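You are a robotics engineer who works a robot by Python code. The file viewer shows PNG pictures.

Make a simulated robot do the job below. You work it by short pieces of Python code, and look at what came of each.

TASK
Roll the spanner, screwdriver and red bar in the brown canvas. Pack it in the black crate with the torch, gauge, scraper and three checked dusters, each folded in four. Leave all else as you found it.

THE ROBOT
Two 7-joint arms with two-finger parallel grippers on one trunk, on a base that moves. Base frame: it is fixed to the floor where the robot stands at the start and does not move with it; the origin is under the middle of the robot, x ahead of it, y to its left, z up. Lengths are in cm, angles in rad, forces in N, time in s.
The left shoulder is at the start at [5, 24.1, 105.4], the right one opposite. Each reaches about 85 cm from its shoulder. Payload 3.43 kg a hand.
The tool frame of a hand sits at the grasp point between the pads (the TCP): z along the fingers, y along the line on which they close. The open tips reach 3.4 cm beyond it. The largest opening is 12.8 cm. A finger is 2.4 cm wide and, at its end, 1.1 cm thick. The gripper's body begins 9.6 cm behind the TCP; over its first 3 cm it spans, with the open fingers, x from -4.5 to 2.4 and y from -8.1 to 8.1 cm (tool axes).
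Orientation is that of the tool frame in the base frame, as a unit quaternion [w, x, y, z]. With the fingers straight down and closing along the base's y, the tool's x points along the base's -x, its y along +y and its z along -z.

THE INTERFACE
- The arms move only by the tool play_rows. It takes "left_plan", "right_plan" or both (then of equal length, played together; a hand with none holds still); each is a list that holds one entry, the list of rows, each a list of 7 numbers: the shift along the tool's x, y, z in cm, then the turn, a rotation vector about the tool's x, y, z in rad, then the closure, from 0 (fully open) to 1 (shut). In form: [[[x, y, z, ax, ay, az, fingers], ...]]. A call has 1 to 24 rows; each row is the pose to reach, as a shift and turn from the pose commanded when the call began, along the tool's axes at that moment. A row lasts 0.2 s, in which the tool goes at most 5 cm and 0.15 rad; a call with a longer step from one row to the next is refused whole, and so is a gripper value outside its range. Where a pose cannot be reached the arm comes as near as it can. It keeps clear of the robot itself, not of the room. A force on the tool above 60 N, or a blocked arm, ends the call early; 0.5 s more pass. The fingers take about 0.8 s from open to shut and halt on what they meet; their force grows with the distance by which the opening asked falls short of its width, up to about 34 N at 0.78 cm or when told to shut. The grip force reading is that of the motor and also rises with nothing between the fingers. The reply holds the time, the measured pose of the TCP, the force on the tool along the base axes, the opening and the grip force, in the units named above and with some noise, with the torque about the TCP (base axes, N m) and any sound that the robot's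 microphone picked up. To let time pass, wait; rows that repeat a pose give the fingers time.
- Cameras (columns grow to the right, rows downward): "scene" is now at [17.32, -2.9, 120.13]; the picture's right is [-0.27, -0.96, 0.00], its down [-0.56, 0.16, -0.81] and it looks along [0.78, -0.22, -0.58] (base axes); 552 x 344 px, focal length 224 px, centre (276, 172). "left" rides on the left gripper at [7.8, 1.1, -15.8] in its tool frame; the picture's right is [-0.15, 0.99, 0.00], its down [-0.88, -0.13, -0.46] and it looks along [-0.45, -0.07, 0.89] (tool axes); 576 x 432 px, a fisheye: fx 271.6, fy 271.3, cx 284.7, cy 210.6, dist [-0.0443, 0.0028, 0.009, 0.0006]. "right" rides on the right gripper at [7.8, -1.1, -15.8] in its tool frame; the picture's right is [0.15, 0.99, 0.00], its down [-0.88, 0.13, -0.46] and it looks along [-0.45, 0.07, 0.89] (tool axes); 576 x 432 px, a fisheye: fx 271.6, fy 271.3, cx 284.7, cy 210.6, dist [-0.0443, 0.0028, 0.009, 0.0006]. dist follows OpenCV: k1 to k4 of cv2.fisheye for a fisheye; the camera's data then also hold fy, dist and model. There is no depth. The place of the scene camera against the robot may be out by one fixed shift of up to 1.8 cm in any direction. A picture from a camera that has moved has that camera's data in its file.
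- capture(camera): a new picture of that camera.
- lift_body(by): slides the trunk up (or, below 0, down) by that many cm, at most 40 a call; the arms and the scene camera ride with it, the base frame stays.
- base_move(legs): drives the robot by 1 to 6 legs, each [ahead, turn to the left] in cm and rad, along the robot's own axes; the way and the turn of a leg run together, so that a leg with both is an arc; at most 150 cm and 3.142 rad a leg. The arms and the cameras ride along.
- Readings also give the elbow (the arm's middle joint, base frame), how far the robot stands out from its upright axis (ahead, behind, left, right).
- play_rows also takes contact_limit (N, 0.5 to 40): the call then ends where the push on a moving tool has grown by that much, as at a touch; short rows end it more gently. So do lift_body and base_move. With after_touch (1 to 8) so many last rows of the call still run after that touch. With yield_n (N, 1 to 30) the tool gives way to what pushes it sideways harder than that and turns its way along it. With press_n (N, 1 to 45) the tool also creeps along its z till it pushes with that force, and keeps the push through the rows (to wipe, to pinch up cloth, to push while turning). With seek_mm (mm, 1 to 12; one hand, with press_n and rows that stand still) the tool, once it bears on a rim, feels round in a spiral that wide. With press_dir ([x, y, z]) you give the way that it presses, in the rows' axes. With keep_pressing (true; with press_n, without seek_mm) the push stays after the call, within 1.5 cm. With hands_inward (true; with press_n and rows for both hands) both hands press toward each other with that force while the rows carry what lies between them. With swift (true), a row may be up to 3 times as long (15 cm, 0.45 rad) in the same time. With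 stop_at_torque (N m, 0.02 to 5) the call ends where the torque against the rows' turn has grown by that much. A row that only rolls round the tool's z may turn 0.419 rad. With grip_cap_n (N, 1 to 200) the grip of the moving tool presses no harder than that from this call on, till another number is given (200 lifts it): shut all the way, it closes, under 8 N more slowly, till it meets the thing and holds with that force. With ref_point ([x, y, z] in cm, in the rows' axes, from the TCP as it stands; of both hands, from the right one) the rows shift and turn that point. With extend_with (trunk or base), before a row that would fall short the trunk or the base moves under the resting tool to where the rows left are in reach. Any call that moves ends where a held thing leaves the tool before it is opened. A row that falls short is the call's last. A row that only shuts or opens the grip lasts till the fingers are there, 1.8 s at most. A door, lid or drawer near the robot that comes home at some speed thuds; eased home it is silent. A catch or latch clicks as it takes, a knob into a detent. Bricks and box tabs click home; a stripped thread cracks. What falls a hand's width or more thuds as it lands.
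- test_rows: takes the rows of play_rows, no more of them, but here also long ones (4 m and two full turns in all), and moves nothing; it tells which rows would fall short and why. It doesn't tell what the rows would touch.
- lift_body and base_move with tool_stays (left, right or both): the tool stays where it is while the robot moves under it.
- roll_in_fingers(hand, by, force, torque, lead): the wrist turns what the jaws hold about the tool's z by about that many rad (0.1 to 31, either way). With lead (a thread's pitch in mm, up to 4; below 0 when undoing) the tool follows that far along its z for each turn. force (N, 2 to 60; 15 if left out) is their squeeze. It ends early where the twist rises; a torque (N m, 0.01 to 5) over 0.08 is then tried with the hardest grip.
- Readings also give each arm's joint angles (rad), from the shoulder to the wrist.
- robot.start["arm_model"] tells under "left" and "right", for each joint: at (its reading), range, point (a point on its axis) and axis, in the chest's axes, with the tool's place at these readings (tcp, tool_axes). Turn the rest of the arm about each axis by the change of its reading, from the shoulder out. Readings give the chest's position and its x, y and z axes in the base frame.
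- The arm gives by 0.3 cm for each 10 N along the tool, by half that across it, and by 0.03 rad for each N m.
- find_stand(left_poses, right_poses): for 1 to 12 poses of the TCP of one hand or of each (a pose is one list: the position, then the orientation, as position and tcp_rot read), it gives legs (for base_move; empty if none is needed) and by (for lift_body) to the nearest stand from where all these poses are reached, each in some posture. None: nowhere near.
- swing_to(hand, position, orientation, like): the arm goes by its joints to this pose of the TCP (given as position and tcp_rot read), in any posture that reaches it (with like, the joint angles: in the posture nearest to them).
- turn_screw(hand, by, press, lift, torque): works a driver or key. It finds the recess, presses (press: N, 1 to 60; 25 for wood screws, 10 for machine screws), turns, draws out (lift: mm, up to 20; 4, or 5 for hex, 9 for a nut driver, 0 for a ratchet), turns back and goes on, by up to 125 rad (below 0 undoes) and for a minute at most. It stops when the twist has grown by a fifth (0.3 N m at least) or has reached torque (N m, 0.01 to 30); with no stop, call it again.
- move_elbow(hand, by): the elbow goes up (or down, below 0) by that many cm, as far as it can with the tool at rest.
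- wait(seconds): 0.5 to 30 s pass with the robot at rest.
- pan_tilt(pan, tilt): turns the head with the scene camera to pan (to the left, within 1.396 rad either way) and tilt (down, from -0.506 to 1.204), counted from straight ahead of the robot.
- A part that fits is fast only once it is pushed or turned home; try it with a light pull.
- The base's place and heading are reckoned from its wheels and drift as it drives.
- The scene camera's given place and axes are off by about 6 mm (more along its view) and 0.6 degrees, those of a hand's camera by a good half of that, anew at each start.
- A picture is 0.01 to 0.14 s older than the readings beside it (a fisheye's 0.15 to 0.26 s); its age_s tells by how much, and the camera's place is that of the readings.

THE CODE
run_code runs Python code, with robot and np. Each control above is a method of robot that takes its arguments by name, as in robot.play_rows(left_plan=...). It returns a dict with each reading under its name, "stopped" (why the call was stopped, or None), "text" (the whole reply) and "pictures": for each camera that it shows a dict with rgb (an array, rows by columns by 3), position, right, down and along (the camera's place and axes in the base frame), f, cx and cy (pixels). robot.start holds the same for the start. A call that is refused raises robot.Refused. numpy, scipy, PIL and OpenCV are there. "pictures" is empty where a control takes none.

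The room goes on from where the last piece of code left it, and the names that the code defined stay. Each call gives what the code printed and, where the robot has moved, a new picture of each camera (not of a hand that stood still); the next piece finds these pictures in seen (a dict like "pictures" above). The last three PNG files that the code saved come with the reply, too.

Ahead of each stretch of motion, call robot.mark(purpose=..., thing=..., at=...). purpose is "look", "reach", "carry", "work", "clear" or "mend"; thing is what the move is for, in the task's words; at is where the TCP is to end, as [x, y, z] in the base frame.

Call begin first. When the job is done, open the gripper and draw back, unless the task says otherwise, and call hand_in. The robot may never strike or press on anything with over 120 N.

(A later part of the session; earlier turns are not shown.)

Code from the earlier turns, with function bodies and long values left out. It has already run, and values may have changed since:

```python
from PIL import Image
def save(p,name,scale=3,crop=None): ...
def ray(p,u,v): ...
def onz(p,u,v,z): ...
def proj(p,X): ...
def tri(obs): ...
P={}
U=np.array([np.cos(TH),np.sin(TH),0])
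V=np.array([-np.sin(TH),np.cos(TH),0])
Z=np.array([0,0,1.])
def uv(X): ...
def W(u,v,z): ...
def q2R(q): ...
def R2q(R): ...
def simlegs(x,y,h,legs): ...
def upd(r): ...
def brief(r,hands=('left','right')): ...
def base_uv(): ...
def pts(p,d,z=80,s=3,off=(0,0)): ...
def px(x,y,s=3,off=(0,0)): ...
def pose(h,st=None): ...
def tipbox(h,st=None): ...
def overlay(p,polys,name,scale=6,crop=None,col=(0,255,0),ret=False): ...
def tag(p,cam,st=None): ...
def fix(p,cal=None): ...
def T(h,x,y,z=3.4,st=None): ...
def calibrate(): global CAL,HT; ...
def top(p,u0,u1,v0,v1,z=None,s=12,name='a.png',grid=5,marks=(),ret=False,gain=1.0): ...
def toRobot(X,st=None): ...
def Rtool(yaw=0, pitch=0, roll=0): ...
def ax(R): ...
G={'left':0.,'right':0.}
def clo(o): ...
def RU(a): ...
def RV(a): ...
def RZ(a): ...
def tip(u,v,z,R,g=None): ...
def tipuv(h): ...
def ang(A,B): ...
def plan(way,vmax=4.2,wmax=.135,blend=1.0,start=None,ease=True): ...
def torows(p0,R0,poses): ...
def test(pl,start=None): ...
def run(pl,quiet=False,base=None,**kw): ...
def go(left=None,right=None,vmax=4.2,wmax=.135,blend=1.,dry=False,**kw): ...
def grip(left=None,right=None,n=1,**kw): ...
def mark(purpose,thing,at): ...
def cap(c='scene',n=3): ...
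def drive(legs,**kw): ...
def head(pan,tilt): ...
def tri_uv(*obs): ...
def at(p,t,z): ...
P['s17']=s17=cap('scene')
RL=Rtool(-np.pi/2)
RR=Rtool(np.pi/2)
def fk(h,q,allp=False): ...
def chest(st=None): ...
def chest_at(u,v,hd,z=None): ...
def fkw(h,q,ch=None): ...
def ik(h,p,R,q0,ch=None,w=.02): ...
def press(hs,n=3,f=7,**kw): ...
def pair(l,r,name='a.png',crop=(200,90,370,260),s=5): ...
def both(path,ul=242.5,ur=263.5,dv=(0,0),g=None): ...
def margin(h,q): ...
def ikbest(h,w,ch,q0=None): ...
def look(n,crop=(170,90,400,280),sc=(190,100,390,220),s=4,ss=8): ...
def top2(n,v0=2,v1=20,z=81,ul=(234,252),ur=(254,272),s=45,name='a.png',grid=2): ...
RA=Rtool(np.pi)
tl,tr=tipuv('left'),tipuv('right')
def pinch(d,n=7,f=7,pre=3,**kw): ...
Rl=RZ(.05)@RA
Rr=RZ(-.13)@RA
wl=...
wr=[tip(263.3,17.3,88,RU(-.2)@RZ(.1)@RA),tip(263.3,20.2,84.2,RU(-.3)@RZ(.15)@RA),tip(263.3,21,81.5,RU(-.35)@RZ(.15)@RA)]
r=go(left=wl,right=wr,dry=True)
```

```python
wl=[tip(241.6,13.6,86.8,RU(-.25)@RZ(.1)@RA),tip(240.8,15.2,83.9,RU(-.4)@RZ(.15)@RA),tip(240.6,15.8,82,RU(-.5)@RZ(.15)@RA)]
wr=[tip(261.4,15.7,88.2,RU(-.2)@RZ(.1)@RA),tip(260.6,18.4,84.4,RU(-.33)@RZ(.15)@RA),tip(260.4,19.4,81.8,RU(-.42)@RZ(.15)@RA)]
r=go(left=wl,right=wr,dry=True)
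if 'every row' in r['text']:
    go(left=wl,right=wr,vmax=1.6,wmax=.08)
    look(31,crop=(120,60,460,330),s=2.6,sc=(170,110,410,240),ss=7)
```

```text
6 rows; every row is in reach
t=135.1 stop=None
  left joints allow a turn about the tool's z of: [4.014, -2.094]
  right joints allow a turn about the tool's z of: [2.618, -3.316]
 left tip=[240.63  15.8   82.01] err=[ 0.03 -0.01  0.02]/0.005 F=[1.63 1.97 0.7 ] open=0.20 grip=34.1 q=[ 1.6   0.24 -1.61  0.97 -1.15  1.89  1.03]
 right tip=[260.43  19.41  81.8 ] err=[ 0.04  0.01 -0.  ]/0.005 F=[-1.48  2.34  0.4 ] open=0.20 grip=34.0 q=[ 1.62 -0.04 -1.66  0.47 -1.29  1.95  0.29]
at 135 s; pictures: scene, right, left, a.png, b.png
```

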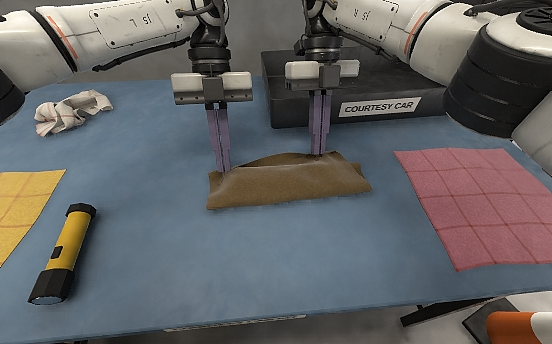

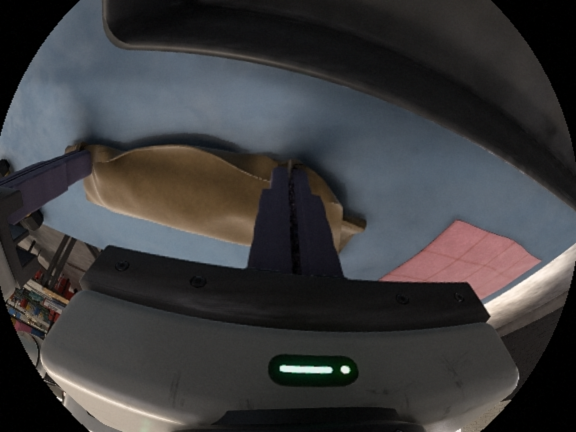

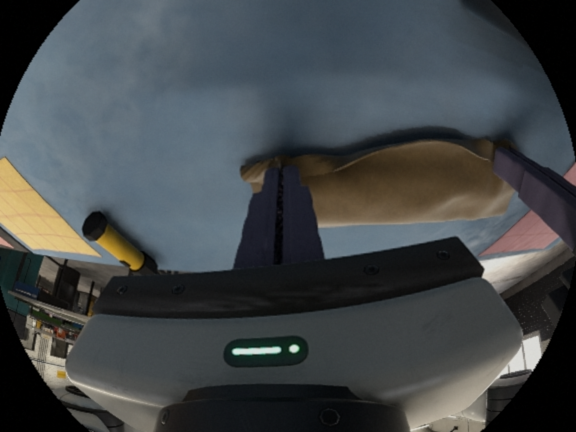

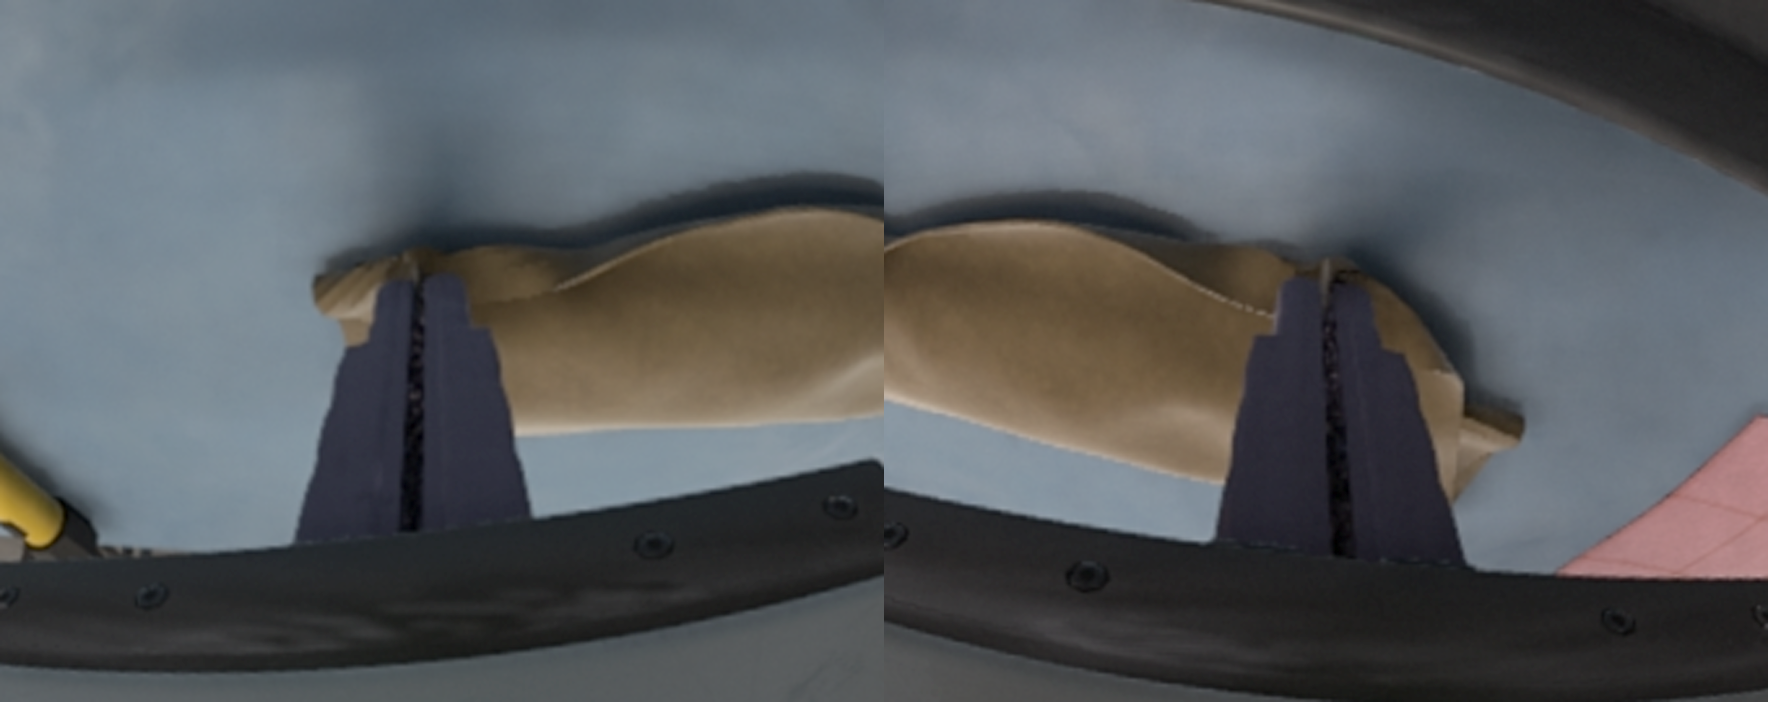

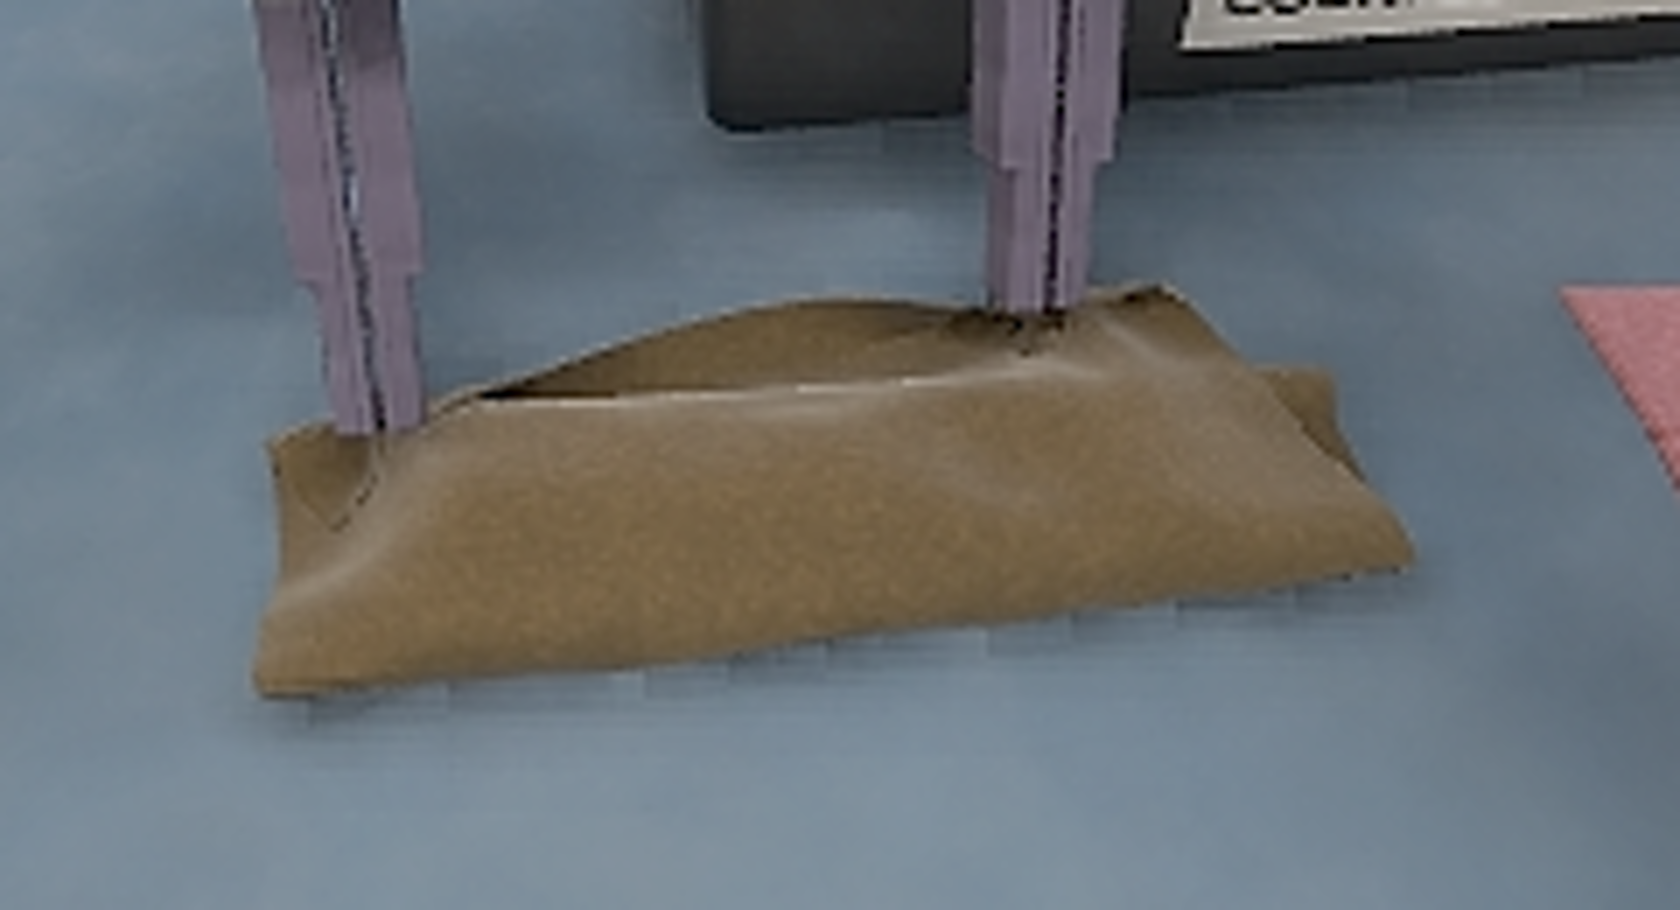

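```python
pl={}
for h,du in(('left',.5),('right',-.3)):
    p,R=pose(h);q=p+du*U+.4*V-.6*Z
    pl[h]=[(p+(q-p)*.5,R,1),(q,R,1),(q,R,clo(1.5)),(q,R,clo(2.5)),(q+.2*V,R,clo(2.5)),(q+.6*V,RU(.05)@R,clo(2.5)),(q+1.4*V,RU(.13)@R,clo(2.5)),(q+2*V+.3*Z,RU(.22)@R,clo(2.5)),(q+2.3*V+1.5*Z,RU(.32)@R,clo(2.5)),(q+2.3*V+3.5*Z,RU(.4)@R,clo(2.5))]
r=test(pl)
mark('clear','the brown canvas',W(250,21,88))
run(pl)
look(32,crop=(120,60,460,330),s=2.6,sc=(170,110,410,240),ss=7)
```

```text
10 rows; every row is in reach
t=137.9 stop=None
  left joints allow a turn about the tool's z of: [4.189, -1.745]
  right joints allow a turn about the tool's z of: [2.443, -3.491]
 left tip=[241.13  19.84  84.56] err=[0.02 0.05 0.04]/0.003 F=[-0.14  0.38  0.2 ] open=2.48 grip=0.0 q=[ 1.73  0.37 -1.62  1.32 -1.35  1.67  1.2 ]
 right tip=[260.07  23.5   84.42] err=[-0.07  0.07  0.02]/0.006 F=[-2.84  1.1   0.9 ] open=2.48 grip=0.0 q=[ 1.73  0.24 -1.65  1.08 -1.41  1.63  0.59]
at 138 s; pictures: scene, right, left, a.png, b.png
```

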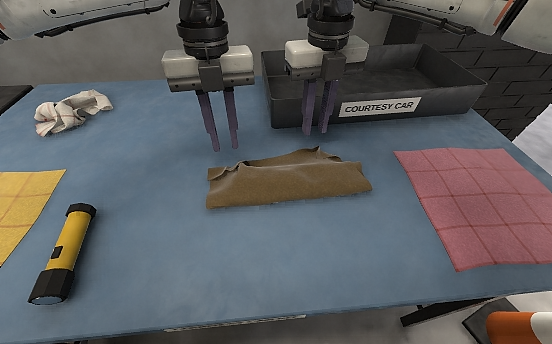

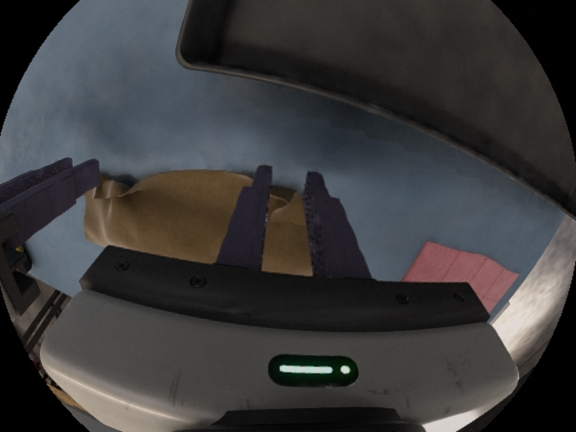

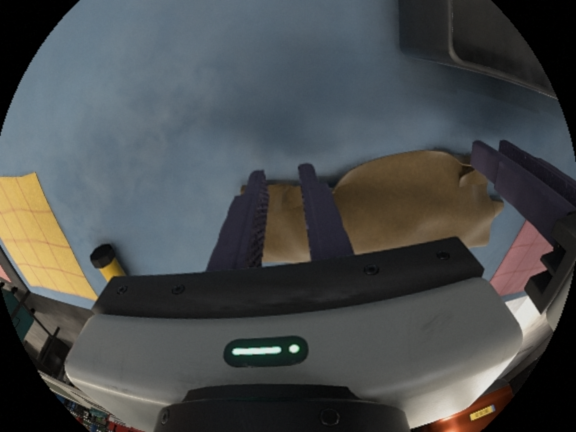

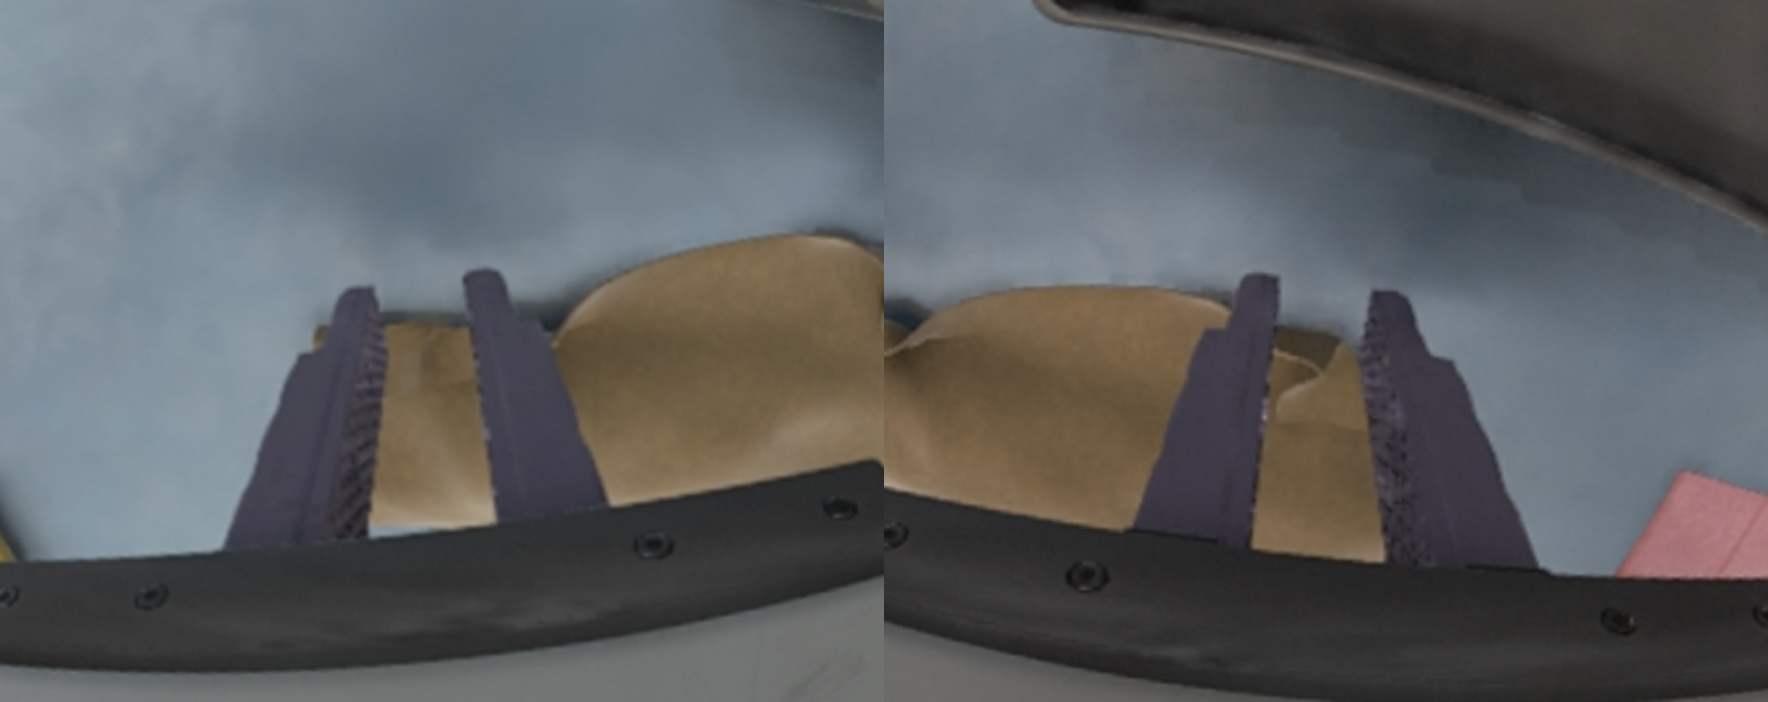

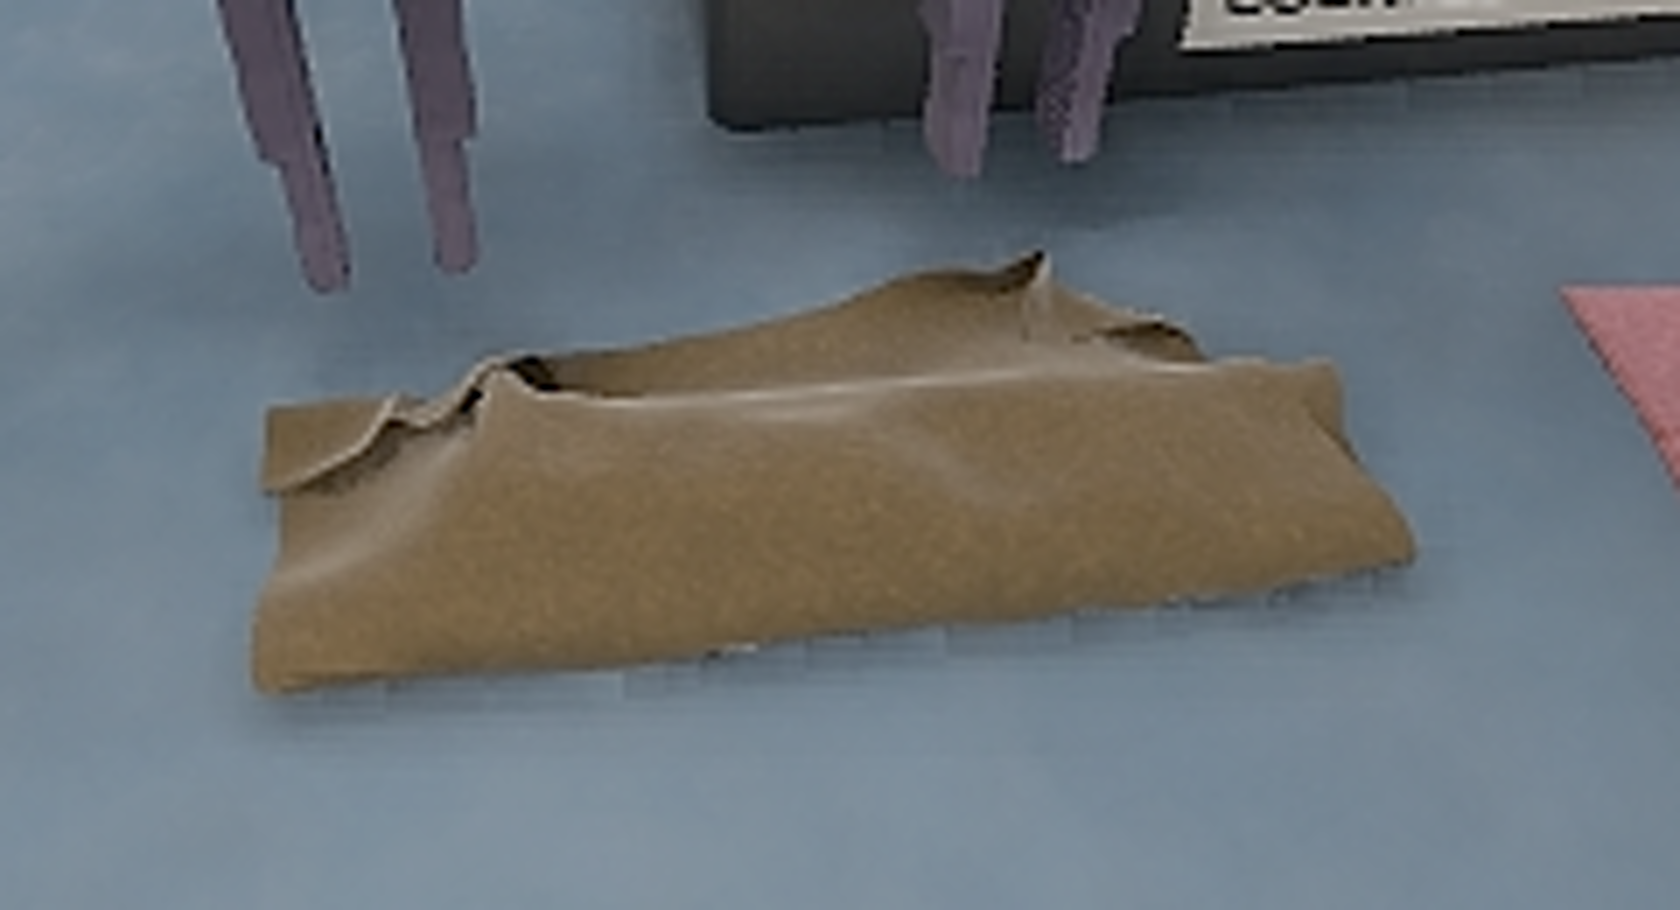

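```python
a=top(P['s32'],234,272,2,24,z=80.3,s=36,grid=2,ret=True,gain=1.3)
b=top(P['r32'],234,272,2,24,z=80.3,s=36,grid=2,ret=True,gain=1.3)
c=top(P['l32'],234,272,2,24,z=80.3,s=36,grid=2,ret=True,gain=1.3)
Image.fromarray(a).save('a.png');Image.fromarray(np.vstack([b,c])).save('b.png')
def epi(p,t,p2,zs=(80,81,82,83,84)):
    return [np.array(onz(fix(p),*t,z)) for z in zs]
T32=[(265,492),(392,400),(495,360),(1042,255),(1170,322)]
polys=[]
for t in T32:
    e=epi(P['s32'],px(*t,7,(170,110)),None);polys+=e;print(t,[uv(x).round(1) for x in e])
overlay(fix(P['r32']),polys,'c.png',7,(75,150,325,260))
```

```text
(265, 492) [array([237.1,  15.1,  80. ]), array([237.4,  14.2,  81. ]), array([237.7,  13.3,  82. ]), array([238. ,  12.5,  83. ]), array([238.4,  11.6,  84. ])]
(392, 400) [array([240.5,  18.4,  80. ]), array([240.7,  17.5,  81. ]), array([241. ,  16.5,  82. ]), array([241.2,  15.6,  83. ]), array([241.4,  14.6,  84. ])]
(495, 360) [array([243.6,  19.9,  80. ]), array([243.7,  18.9,  81. ]), array([243.9,  17.9,  82. ]), array([244. ,  16.9,  83. ]), array([244.2,  15.9,  84. ])]
(1042, 255) [array([261.7,  23.2,  80. ]), array([261.3,  22.1,  81. ]), array([260.9,  21.1,  82. ]), array([260.5,  20. ,  83. ]), array([260.2,  18.9,  84. ])]
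(1170, 322) [array([265.1,  19.7,  80. ]), array([264.6,  18.8,  81. ]), array([264.1,  17.8,  82. ]), array([263.7,  16.8,  83. ]), array([263.2,  15.8,  84. ])]
at 138 s; pictures: a.png, b.png, c.png
```

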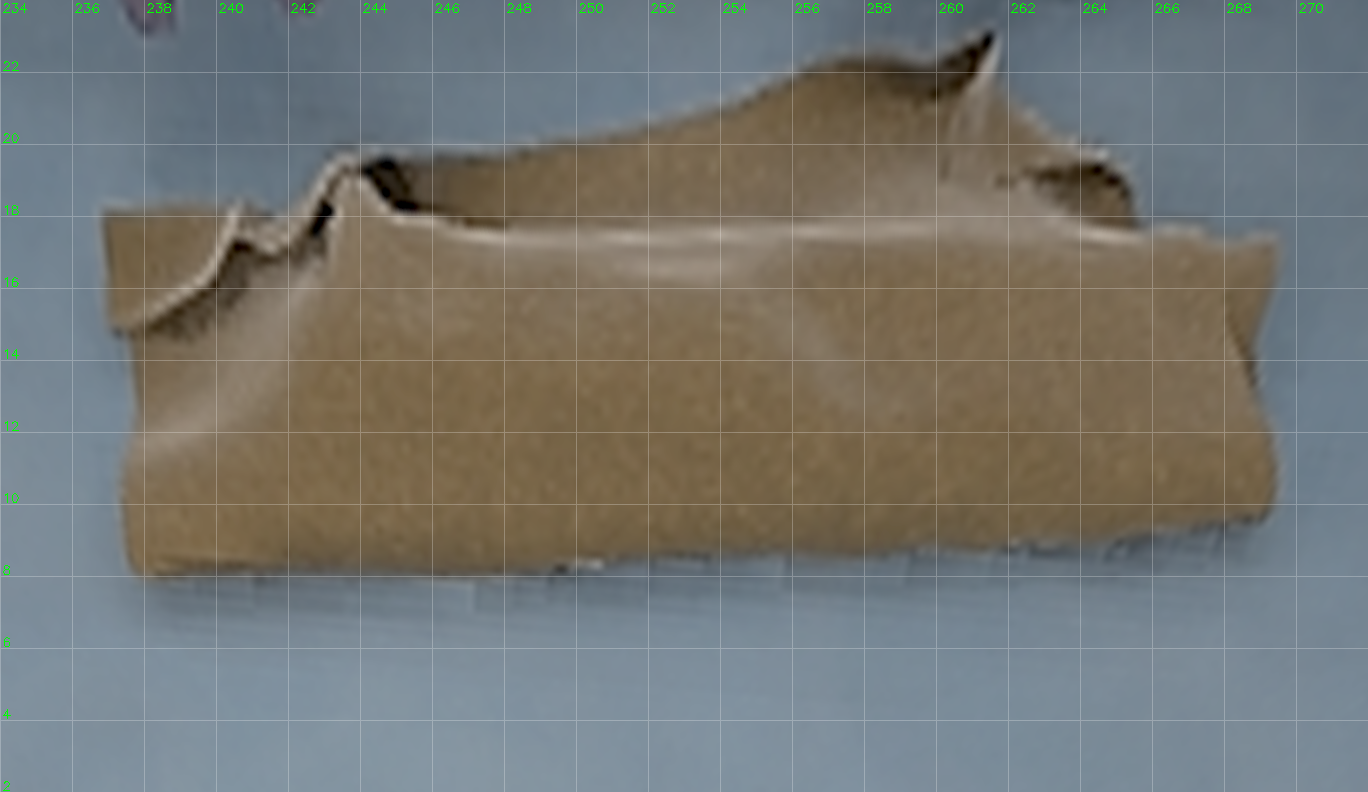

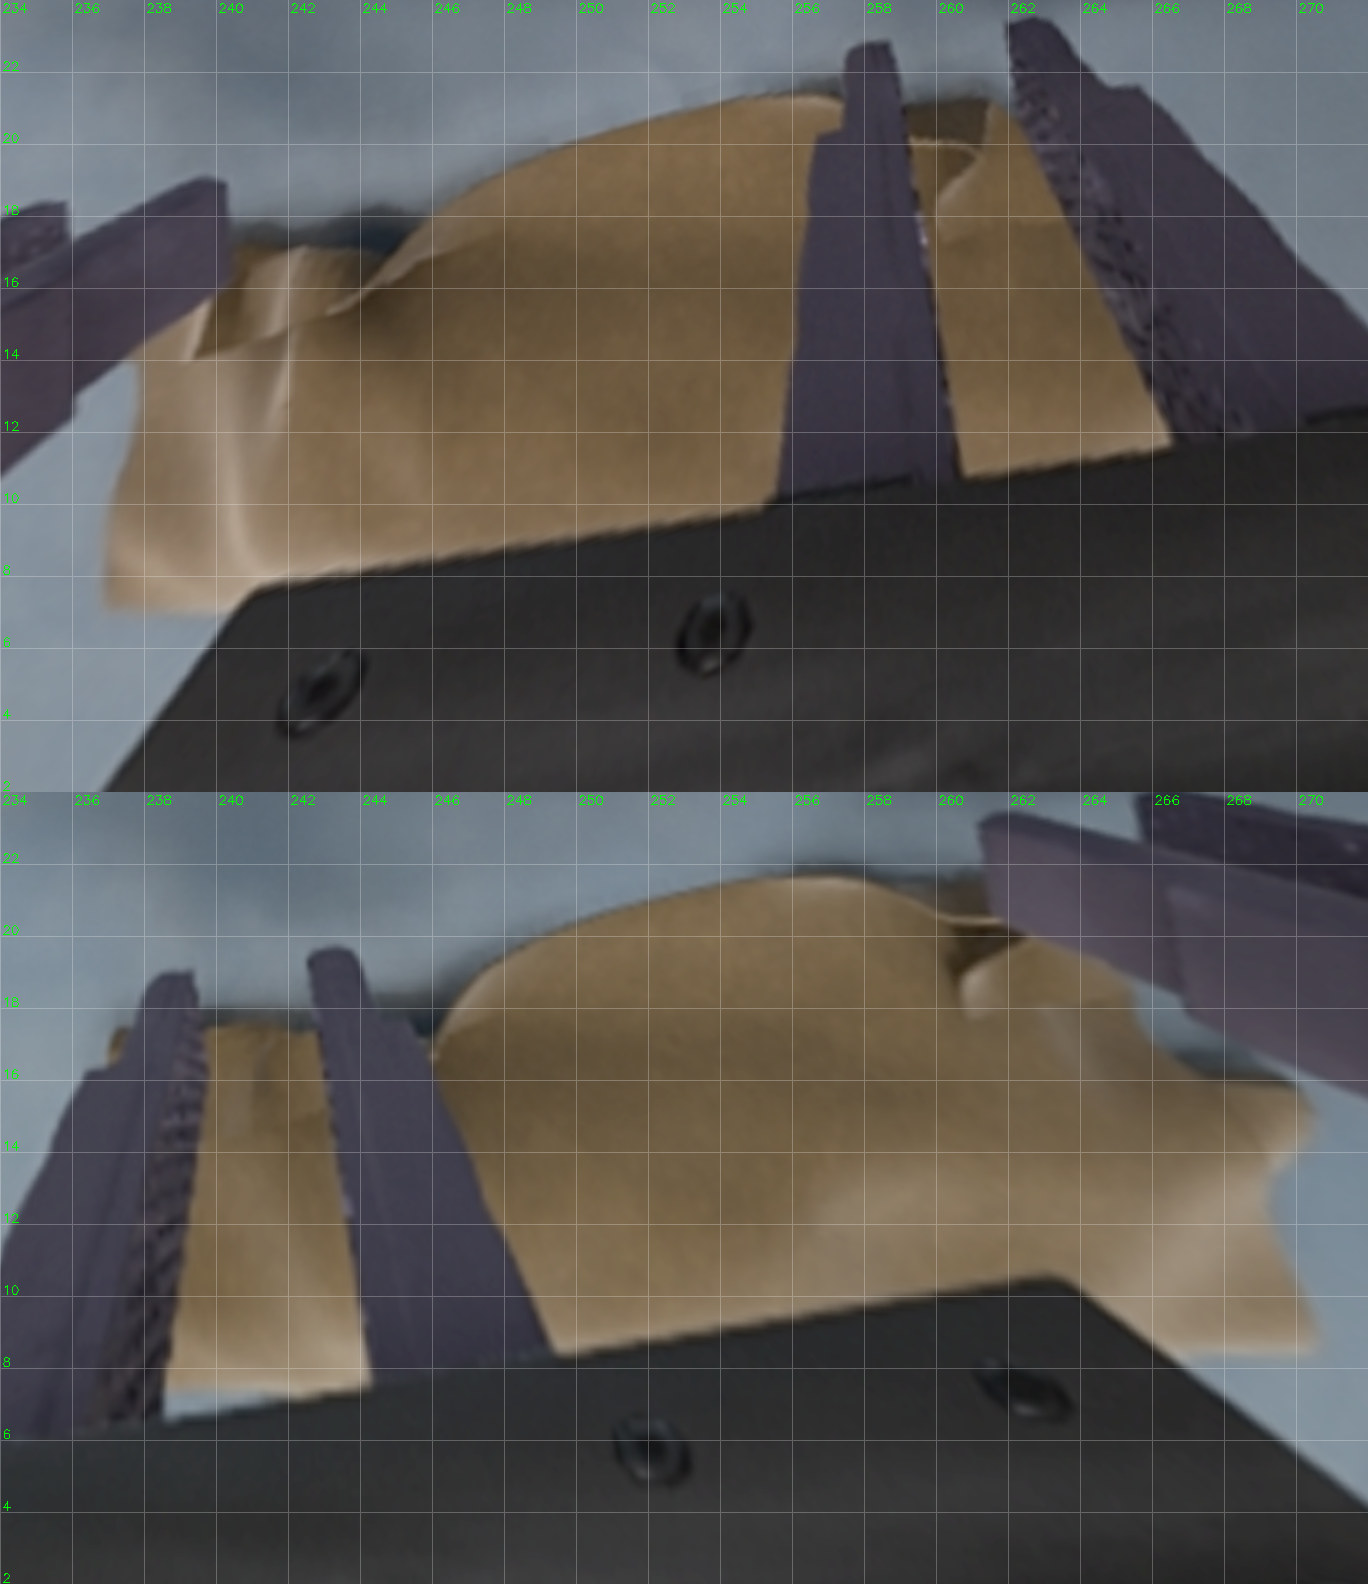

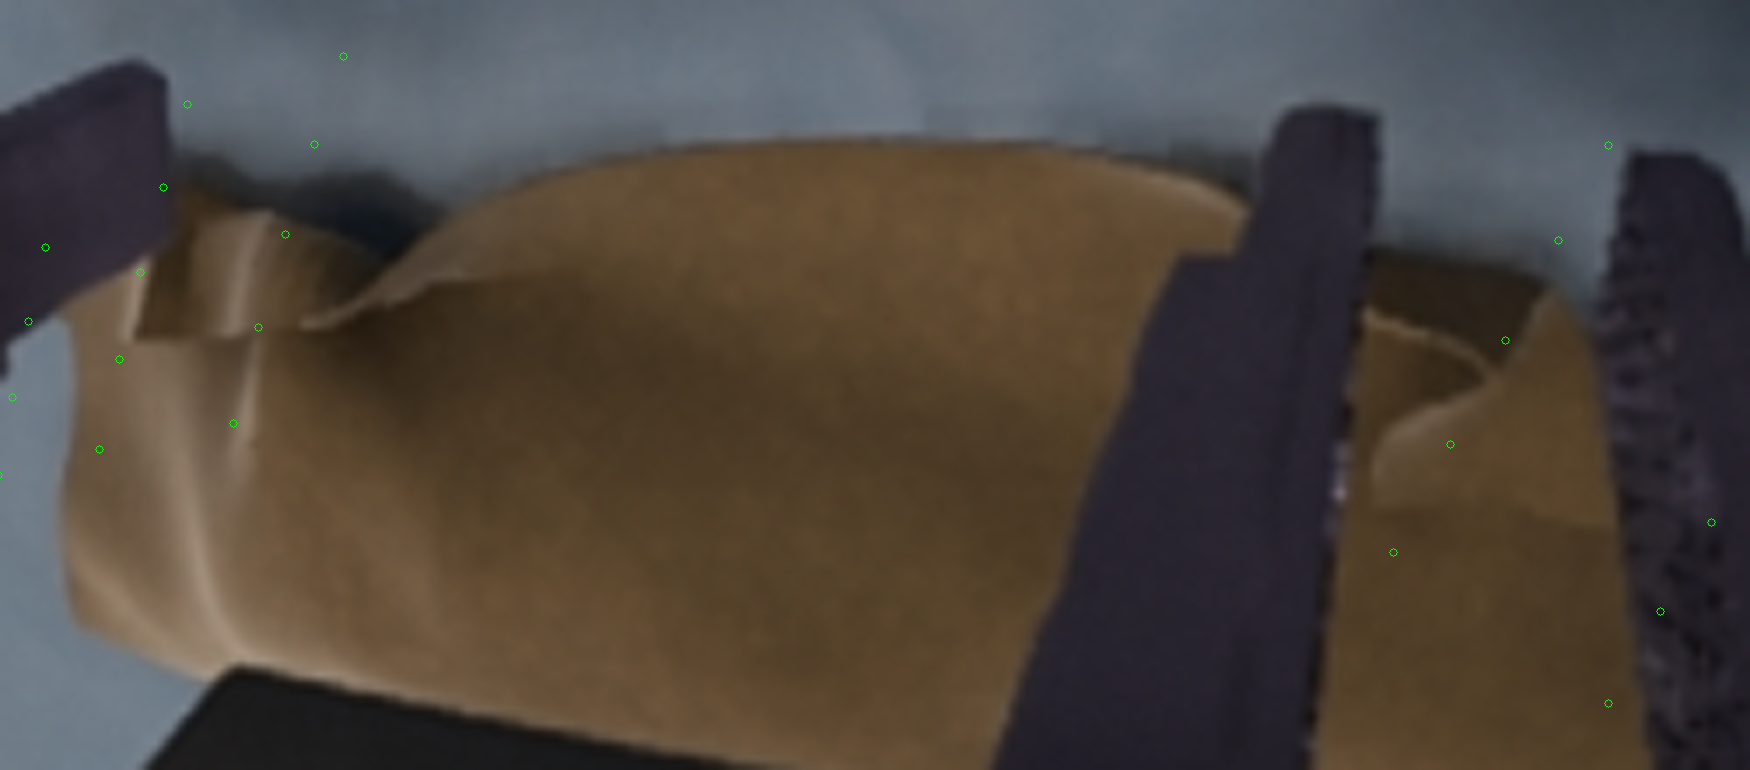

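```python
s=P['s32'];save(s,'a.png',6,(250,30,500,140))
print('bottom',at(s17,px(822,386),80),at(s17,px(1400,340),80))
for z in(88,88.5,89):
    print(z,[at(s17,px(*t),z)[:2] for t in((818,298),(1461,254),(1275,132),(785,156))])
print('floor back',at(s17,px(808,233),80.3),at(s17,px(1243,204),80.3))
print(tri_uv((P['s32'],px(818,298)),(P['r32'],(181,64)),(P['l32'],(451,58))))
```

```text
bottom [251.57  30.75  80.  ] [304.72  33.23  80.  ]
88 [array([251.34,  31.11]), array([304.95,  33.66]), array([303.77,  61.07]), array([249.95,  58.57])]
88.5 [array([251.28,  30.26]), array([303.91,  32.76]), array([302.75,  59.68]), array([249.92,  57.22])]
89 [array([251.22,  29.41]), array([302.87,  31.87]), array([301.73,  58.28]), array([249.89,  55.87])]
floor back [252.09  57.61  80.3 ] [303.71  60.82  80.3 ]
(array([251.54,  30.48,  88.22]), array([0.1 , 0.2 , 0.17]))
at 138 s; pictures: a.png
```

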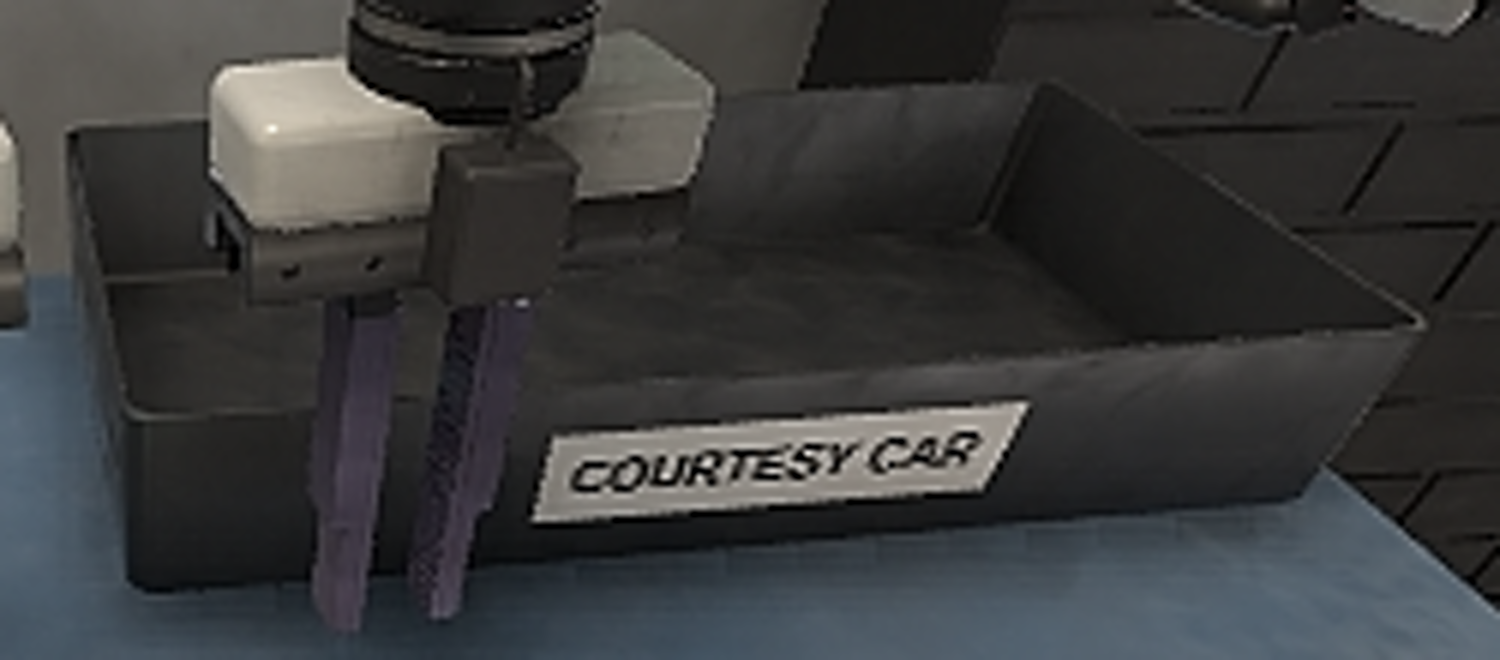

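```python
Rg=RZ(.02)@RL
mark('reach','the brown canvas',W(250.8,12.2,83.9))
wl=[tip(236,19,91,RA),tip(226,15,95,RA),tip(219,11,96,Rtool(np.pi-.3),clo(6))]
wr=[tip(259.5,22.5,88,RZ(.25)@RA,clo(4)),tip(256,17,89.5,RZ(.9)@RA,clo(9)),tip(250.8,12.2,86,Rg,clo(10.2))]
r=go(left=wl,right=wr,dry=True)
go(left=wl,right=wr)
look(33,crop=(120,60,460,330),s=2.6,sc=(170,110,410,240),ss=7)
top(P['r33'],234,262,2,24,z=81.2,s=36,grid=2,name='c.png',gain=1.3)
```

```text
14 rows; every row is in reach
t=141.6 stop=None
  left joints allow a turn about the tool's z of: [3.665, -2.443]
  right joints allow a turn about the tool's z of: [3.84, -2.618]
 left tip=[218.97  11.01  95.93] err=[-0.05  0.01 -0.07]/0.007 F=[1.06 0.6  0.9 ] open=6.08 grip=0.0 q=[ 2.02  1.09 -1.54  1.86 -1.23  1.91  0.63]
 right tip=[250.8   12.2   85.99] err=[ 0.01 -0.01 -0.01]/0.006 F=[-1.64  1.    2.2 ] open=10.28 grip=0.0 q=[ 1.74  0.23 -1.53  1.56 -1.41  1.65 -0.34]
at 142 s; pictures: scene, right, left, a.png, b.png, c.png
```

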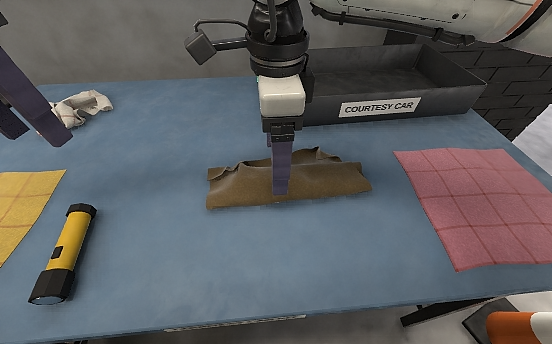

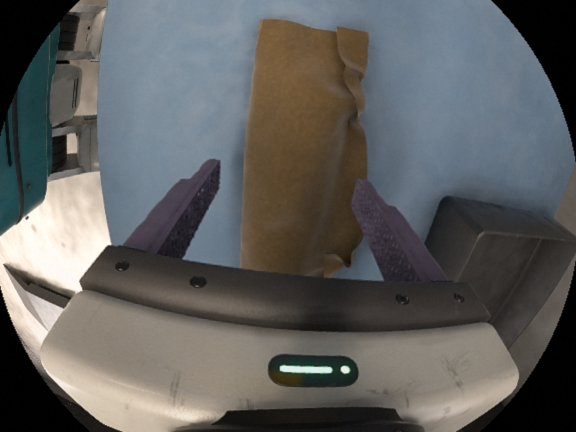

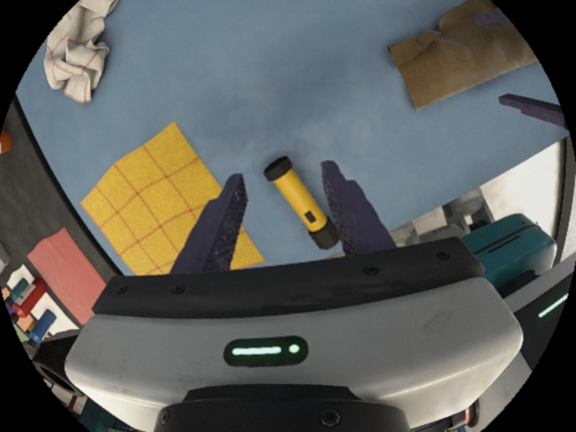

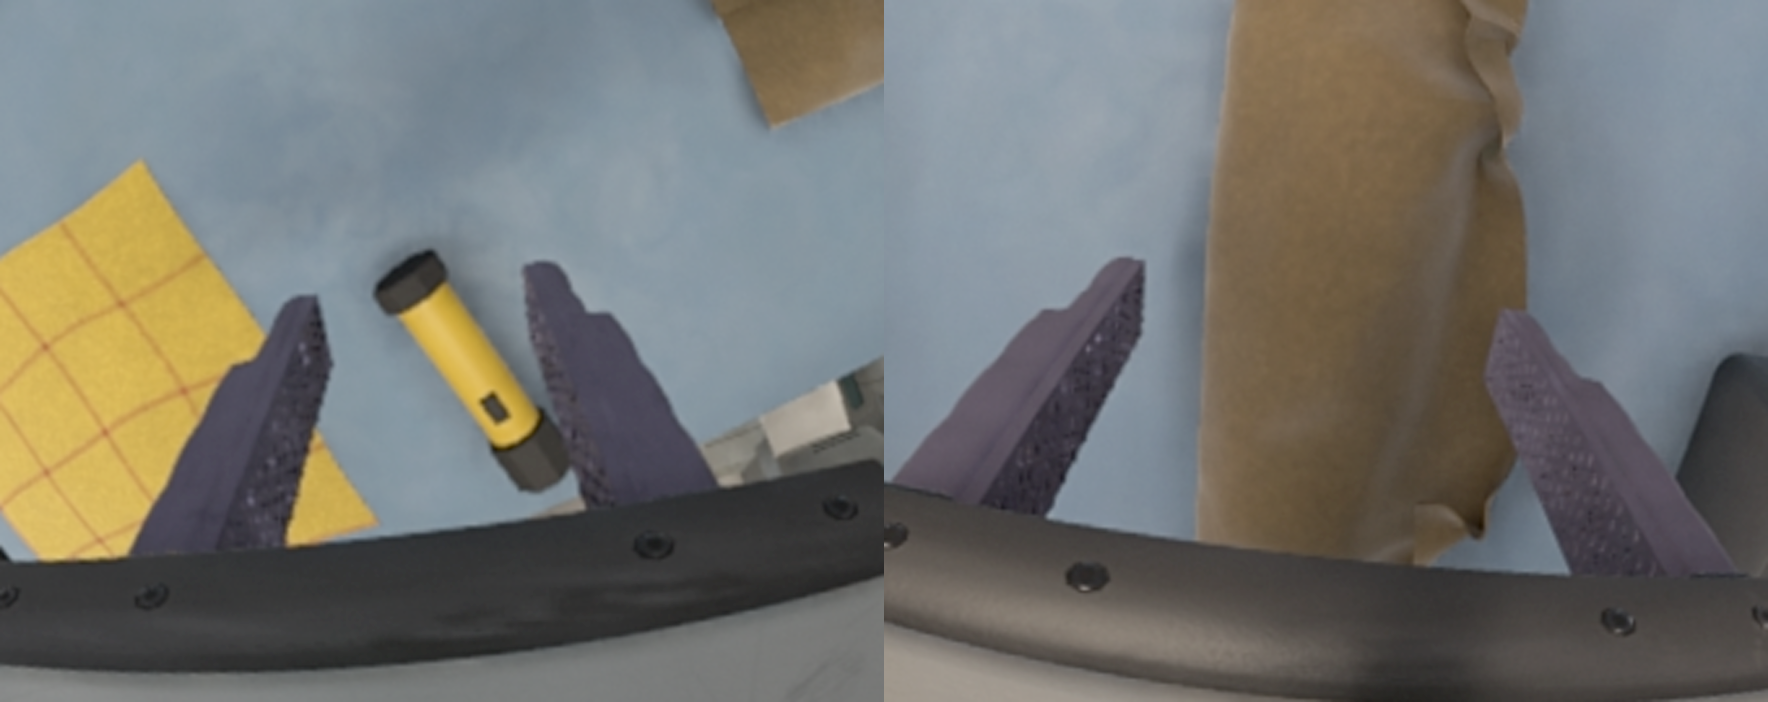

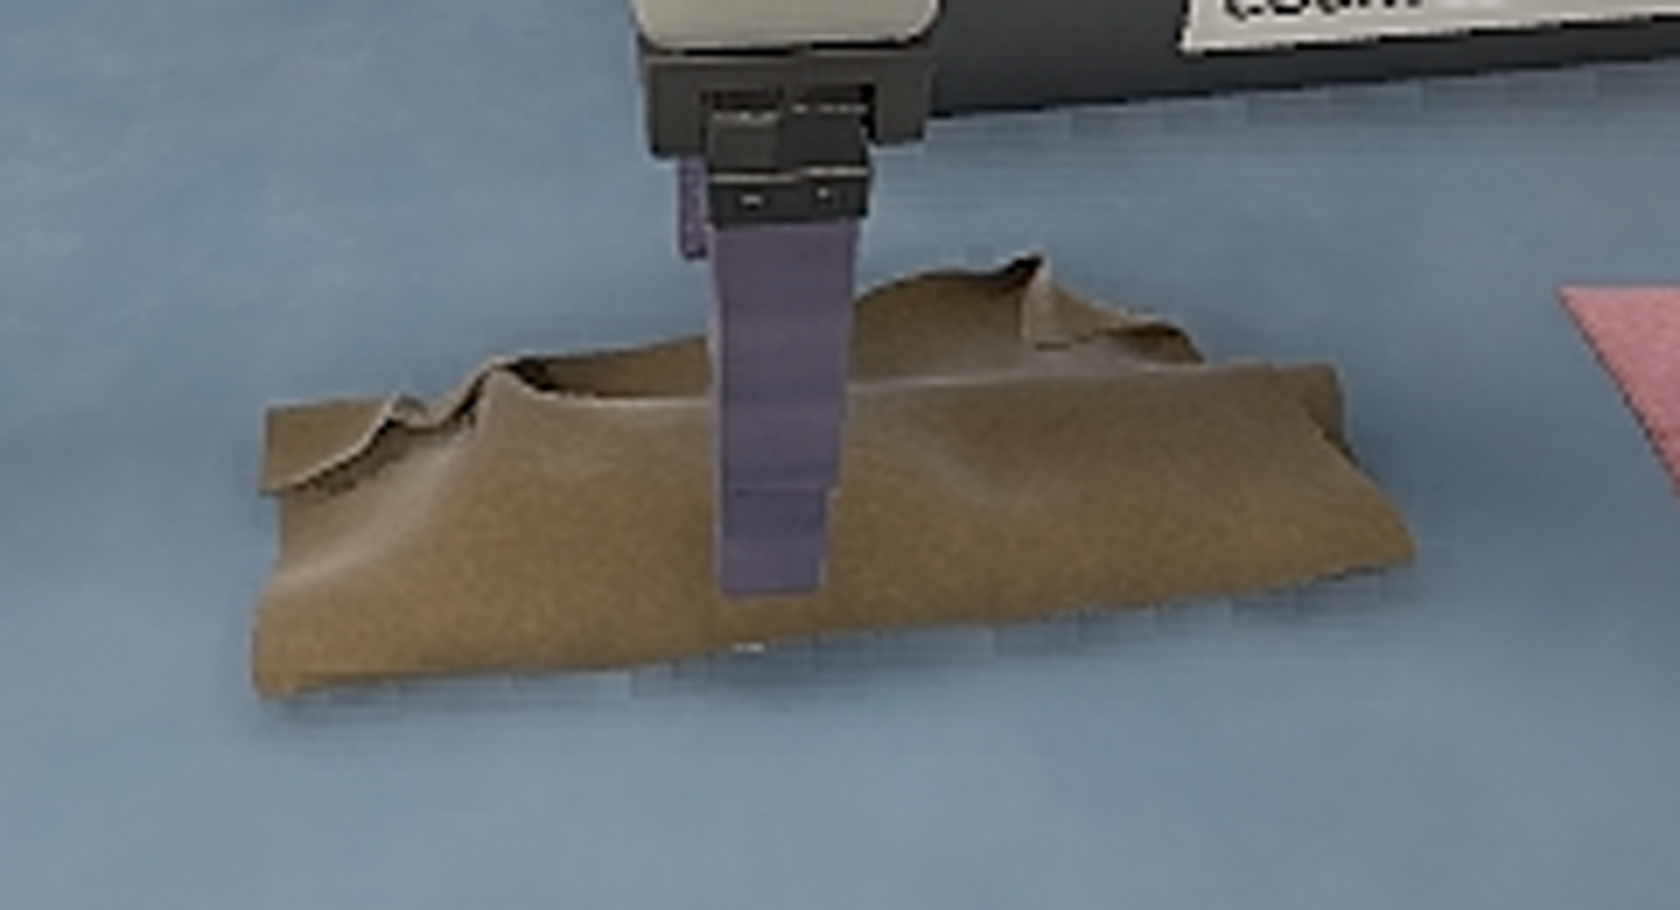

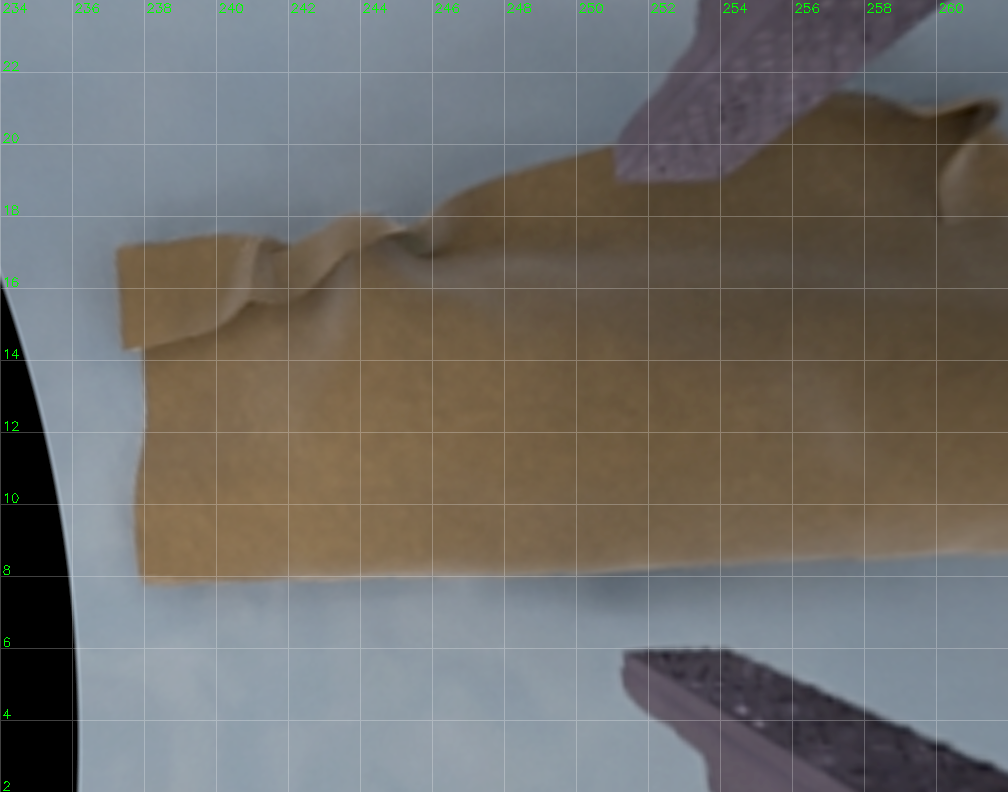

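```python
Rg=RZ(.05)@RL
go(right=[tip(250.8,12.35,83.5,Rg,clo(9.8)),tip(250.8,12.35,80.5,Rg)],vmax=1.3)
p,R=pose('right')
run({'right':[(p,R,clo(o)) for o in(9.2,8.6,8,7.5,7,6.5,6,5.5,5,4,3,2)]},grip_cap_n=25)
look(34,crop=(120,0,460,300),s=2.6,sc=(170,110,410,240),ss=7)
```

```text
t=143.1 stop=None
  right joints allow a turn about the tool's z of: [3.316, -2.618]
 right tip=[250.82  12.28  80.47] err=[ 0.01 -0.05 -0.03]/0.007 F=[-1.92 -0.27  2.5 ] open=9.88 grip=0.1 q=[ 1.65  0.22 -1.59  1.57 -1.49  1.57 -0.37]
t=147.1 stop=None
  left_mean force: [1.1, 0.19, 0.91]
  right_mean force: [-1.75, 0.4, 2.63]
  right joints allow a turn about the tool's z of: [3.316, -2.618]
 right tip=[250.82  12.35  80.52] err=[0.01 0.07 0.05]/0.005 F=[-1.29 -0.25  2.3 ] open=6.96 grip=20.8 q=[ 1.65  0.23 -1.59  1.57 -1.49  1.57 -0.37]
at 147 s; pictures: scene, right, a.png, b.png
```

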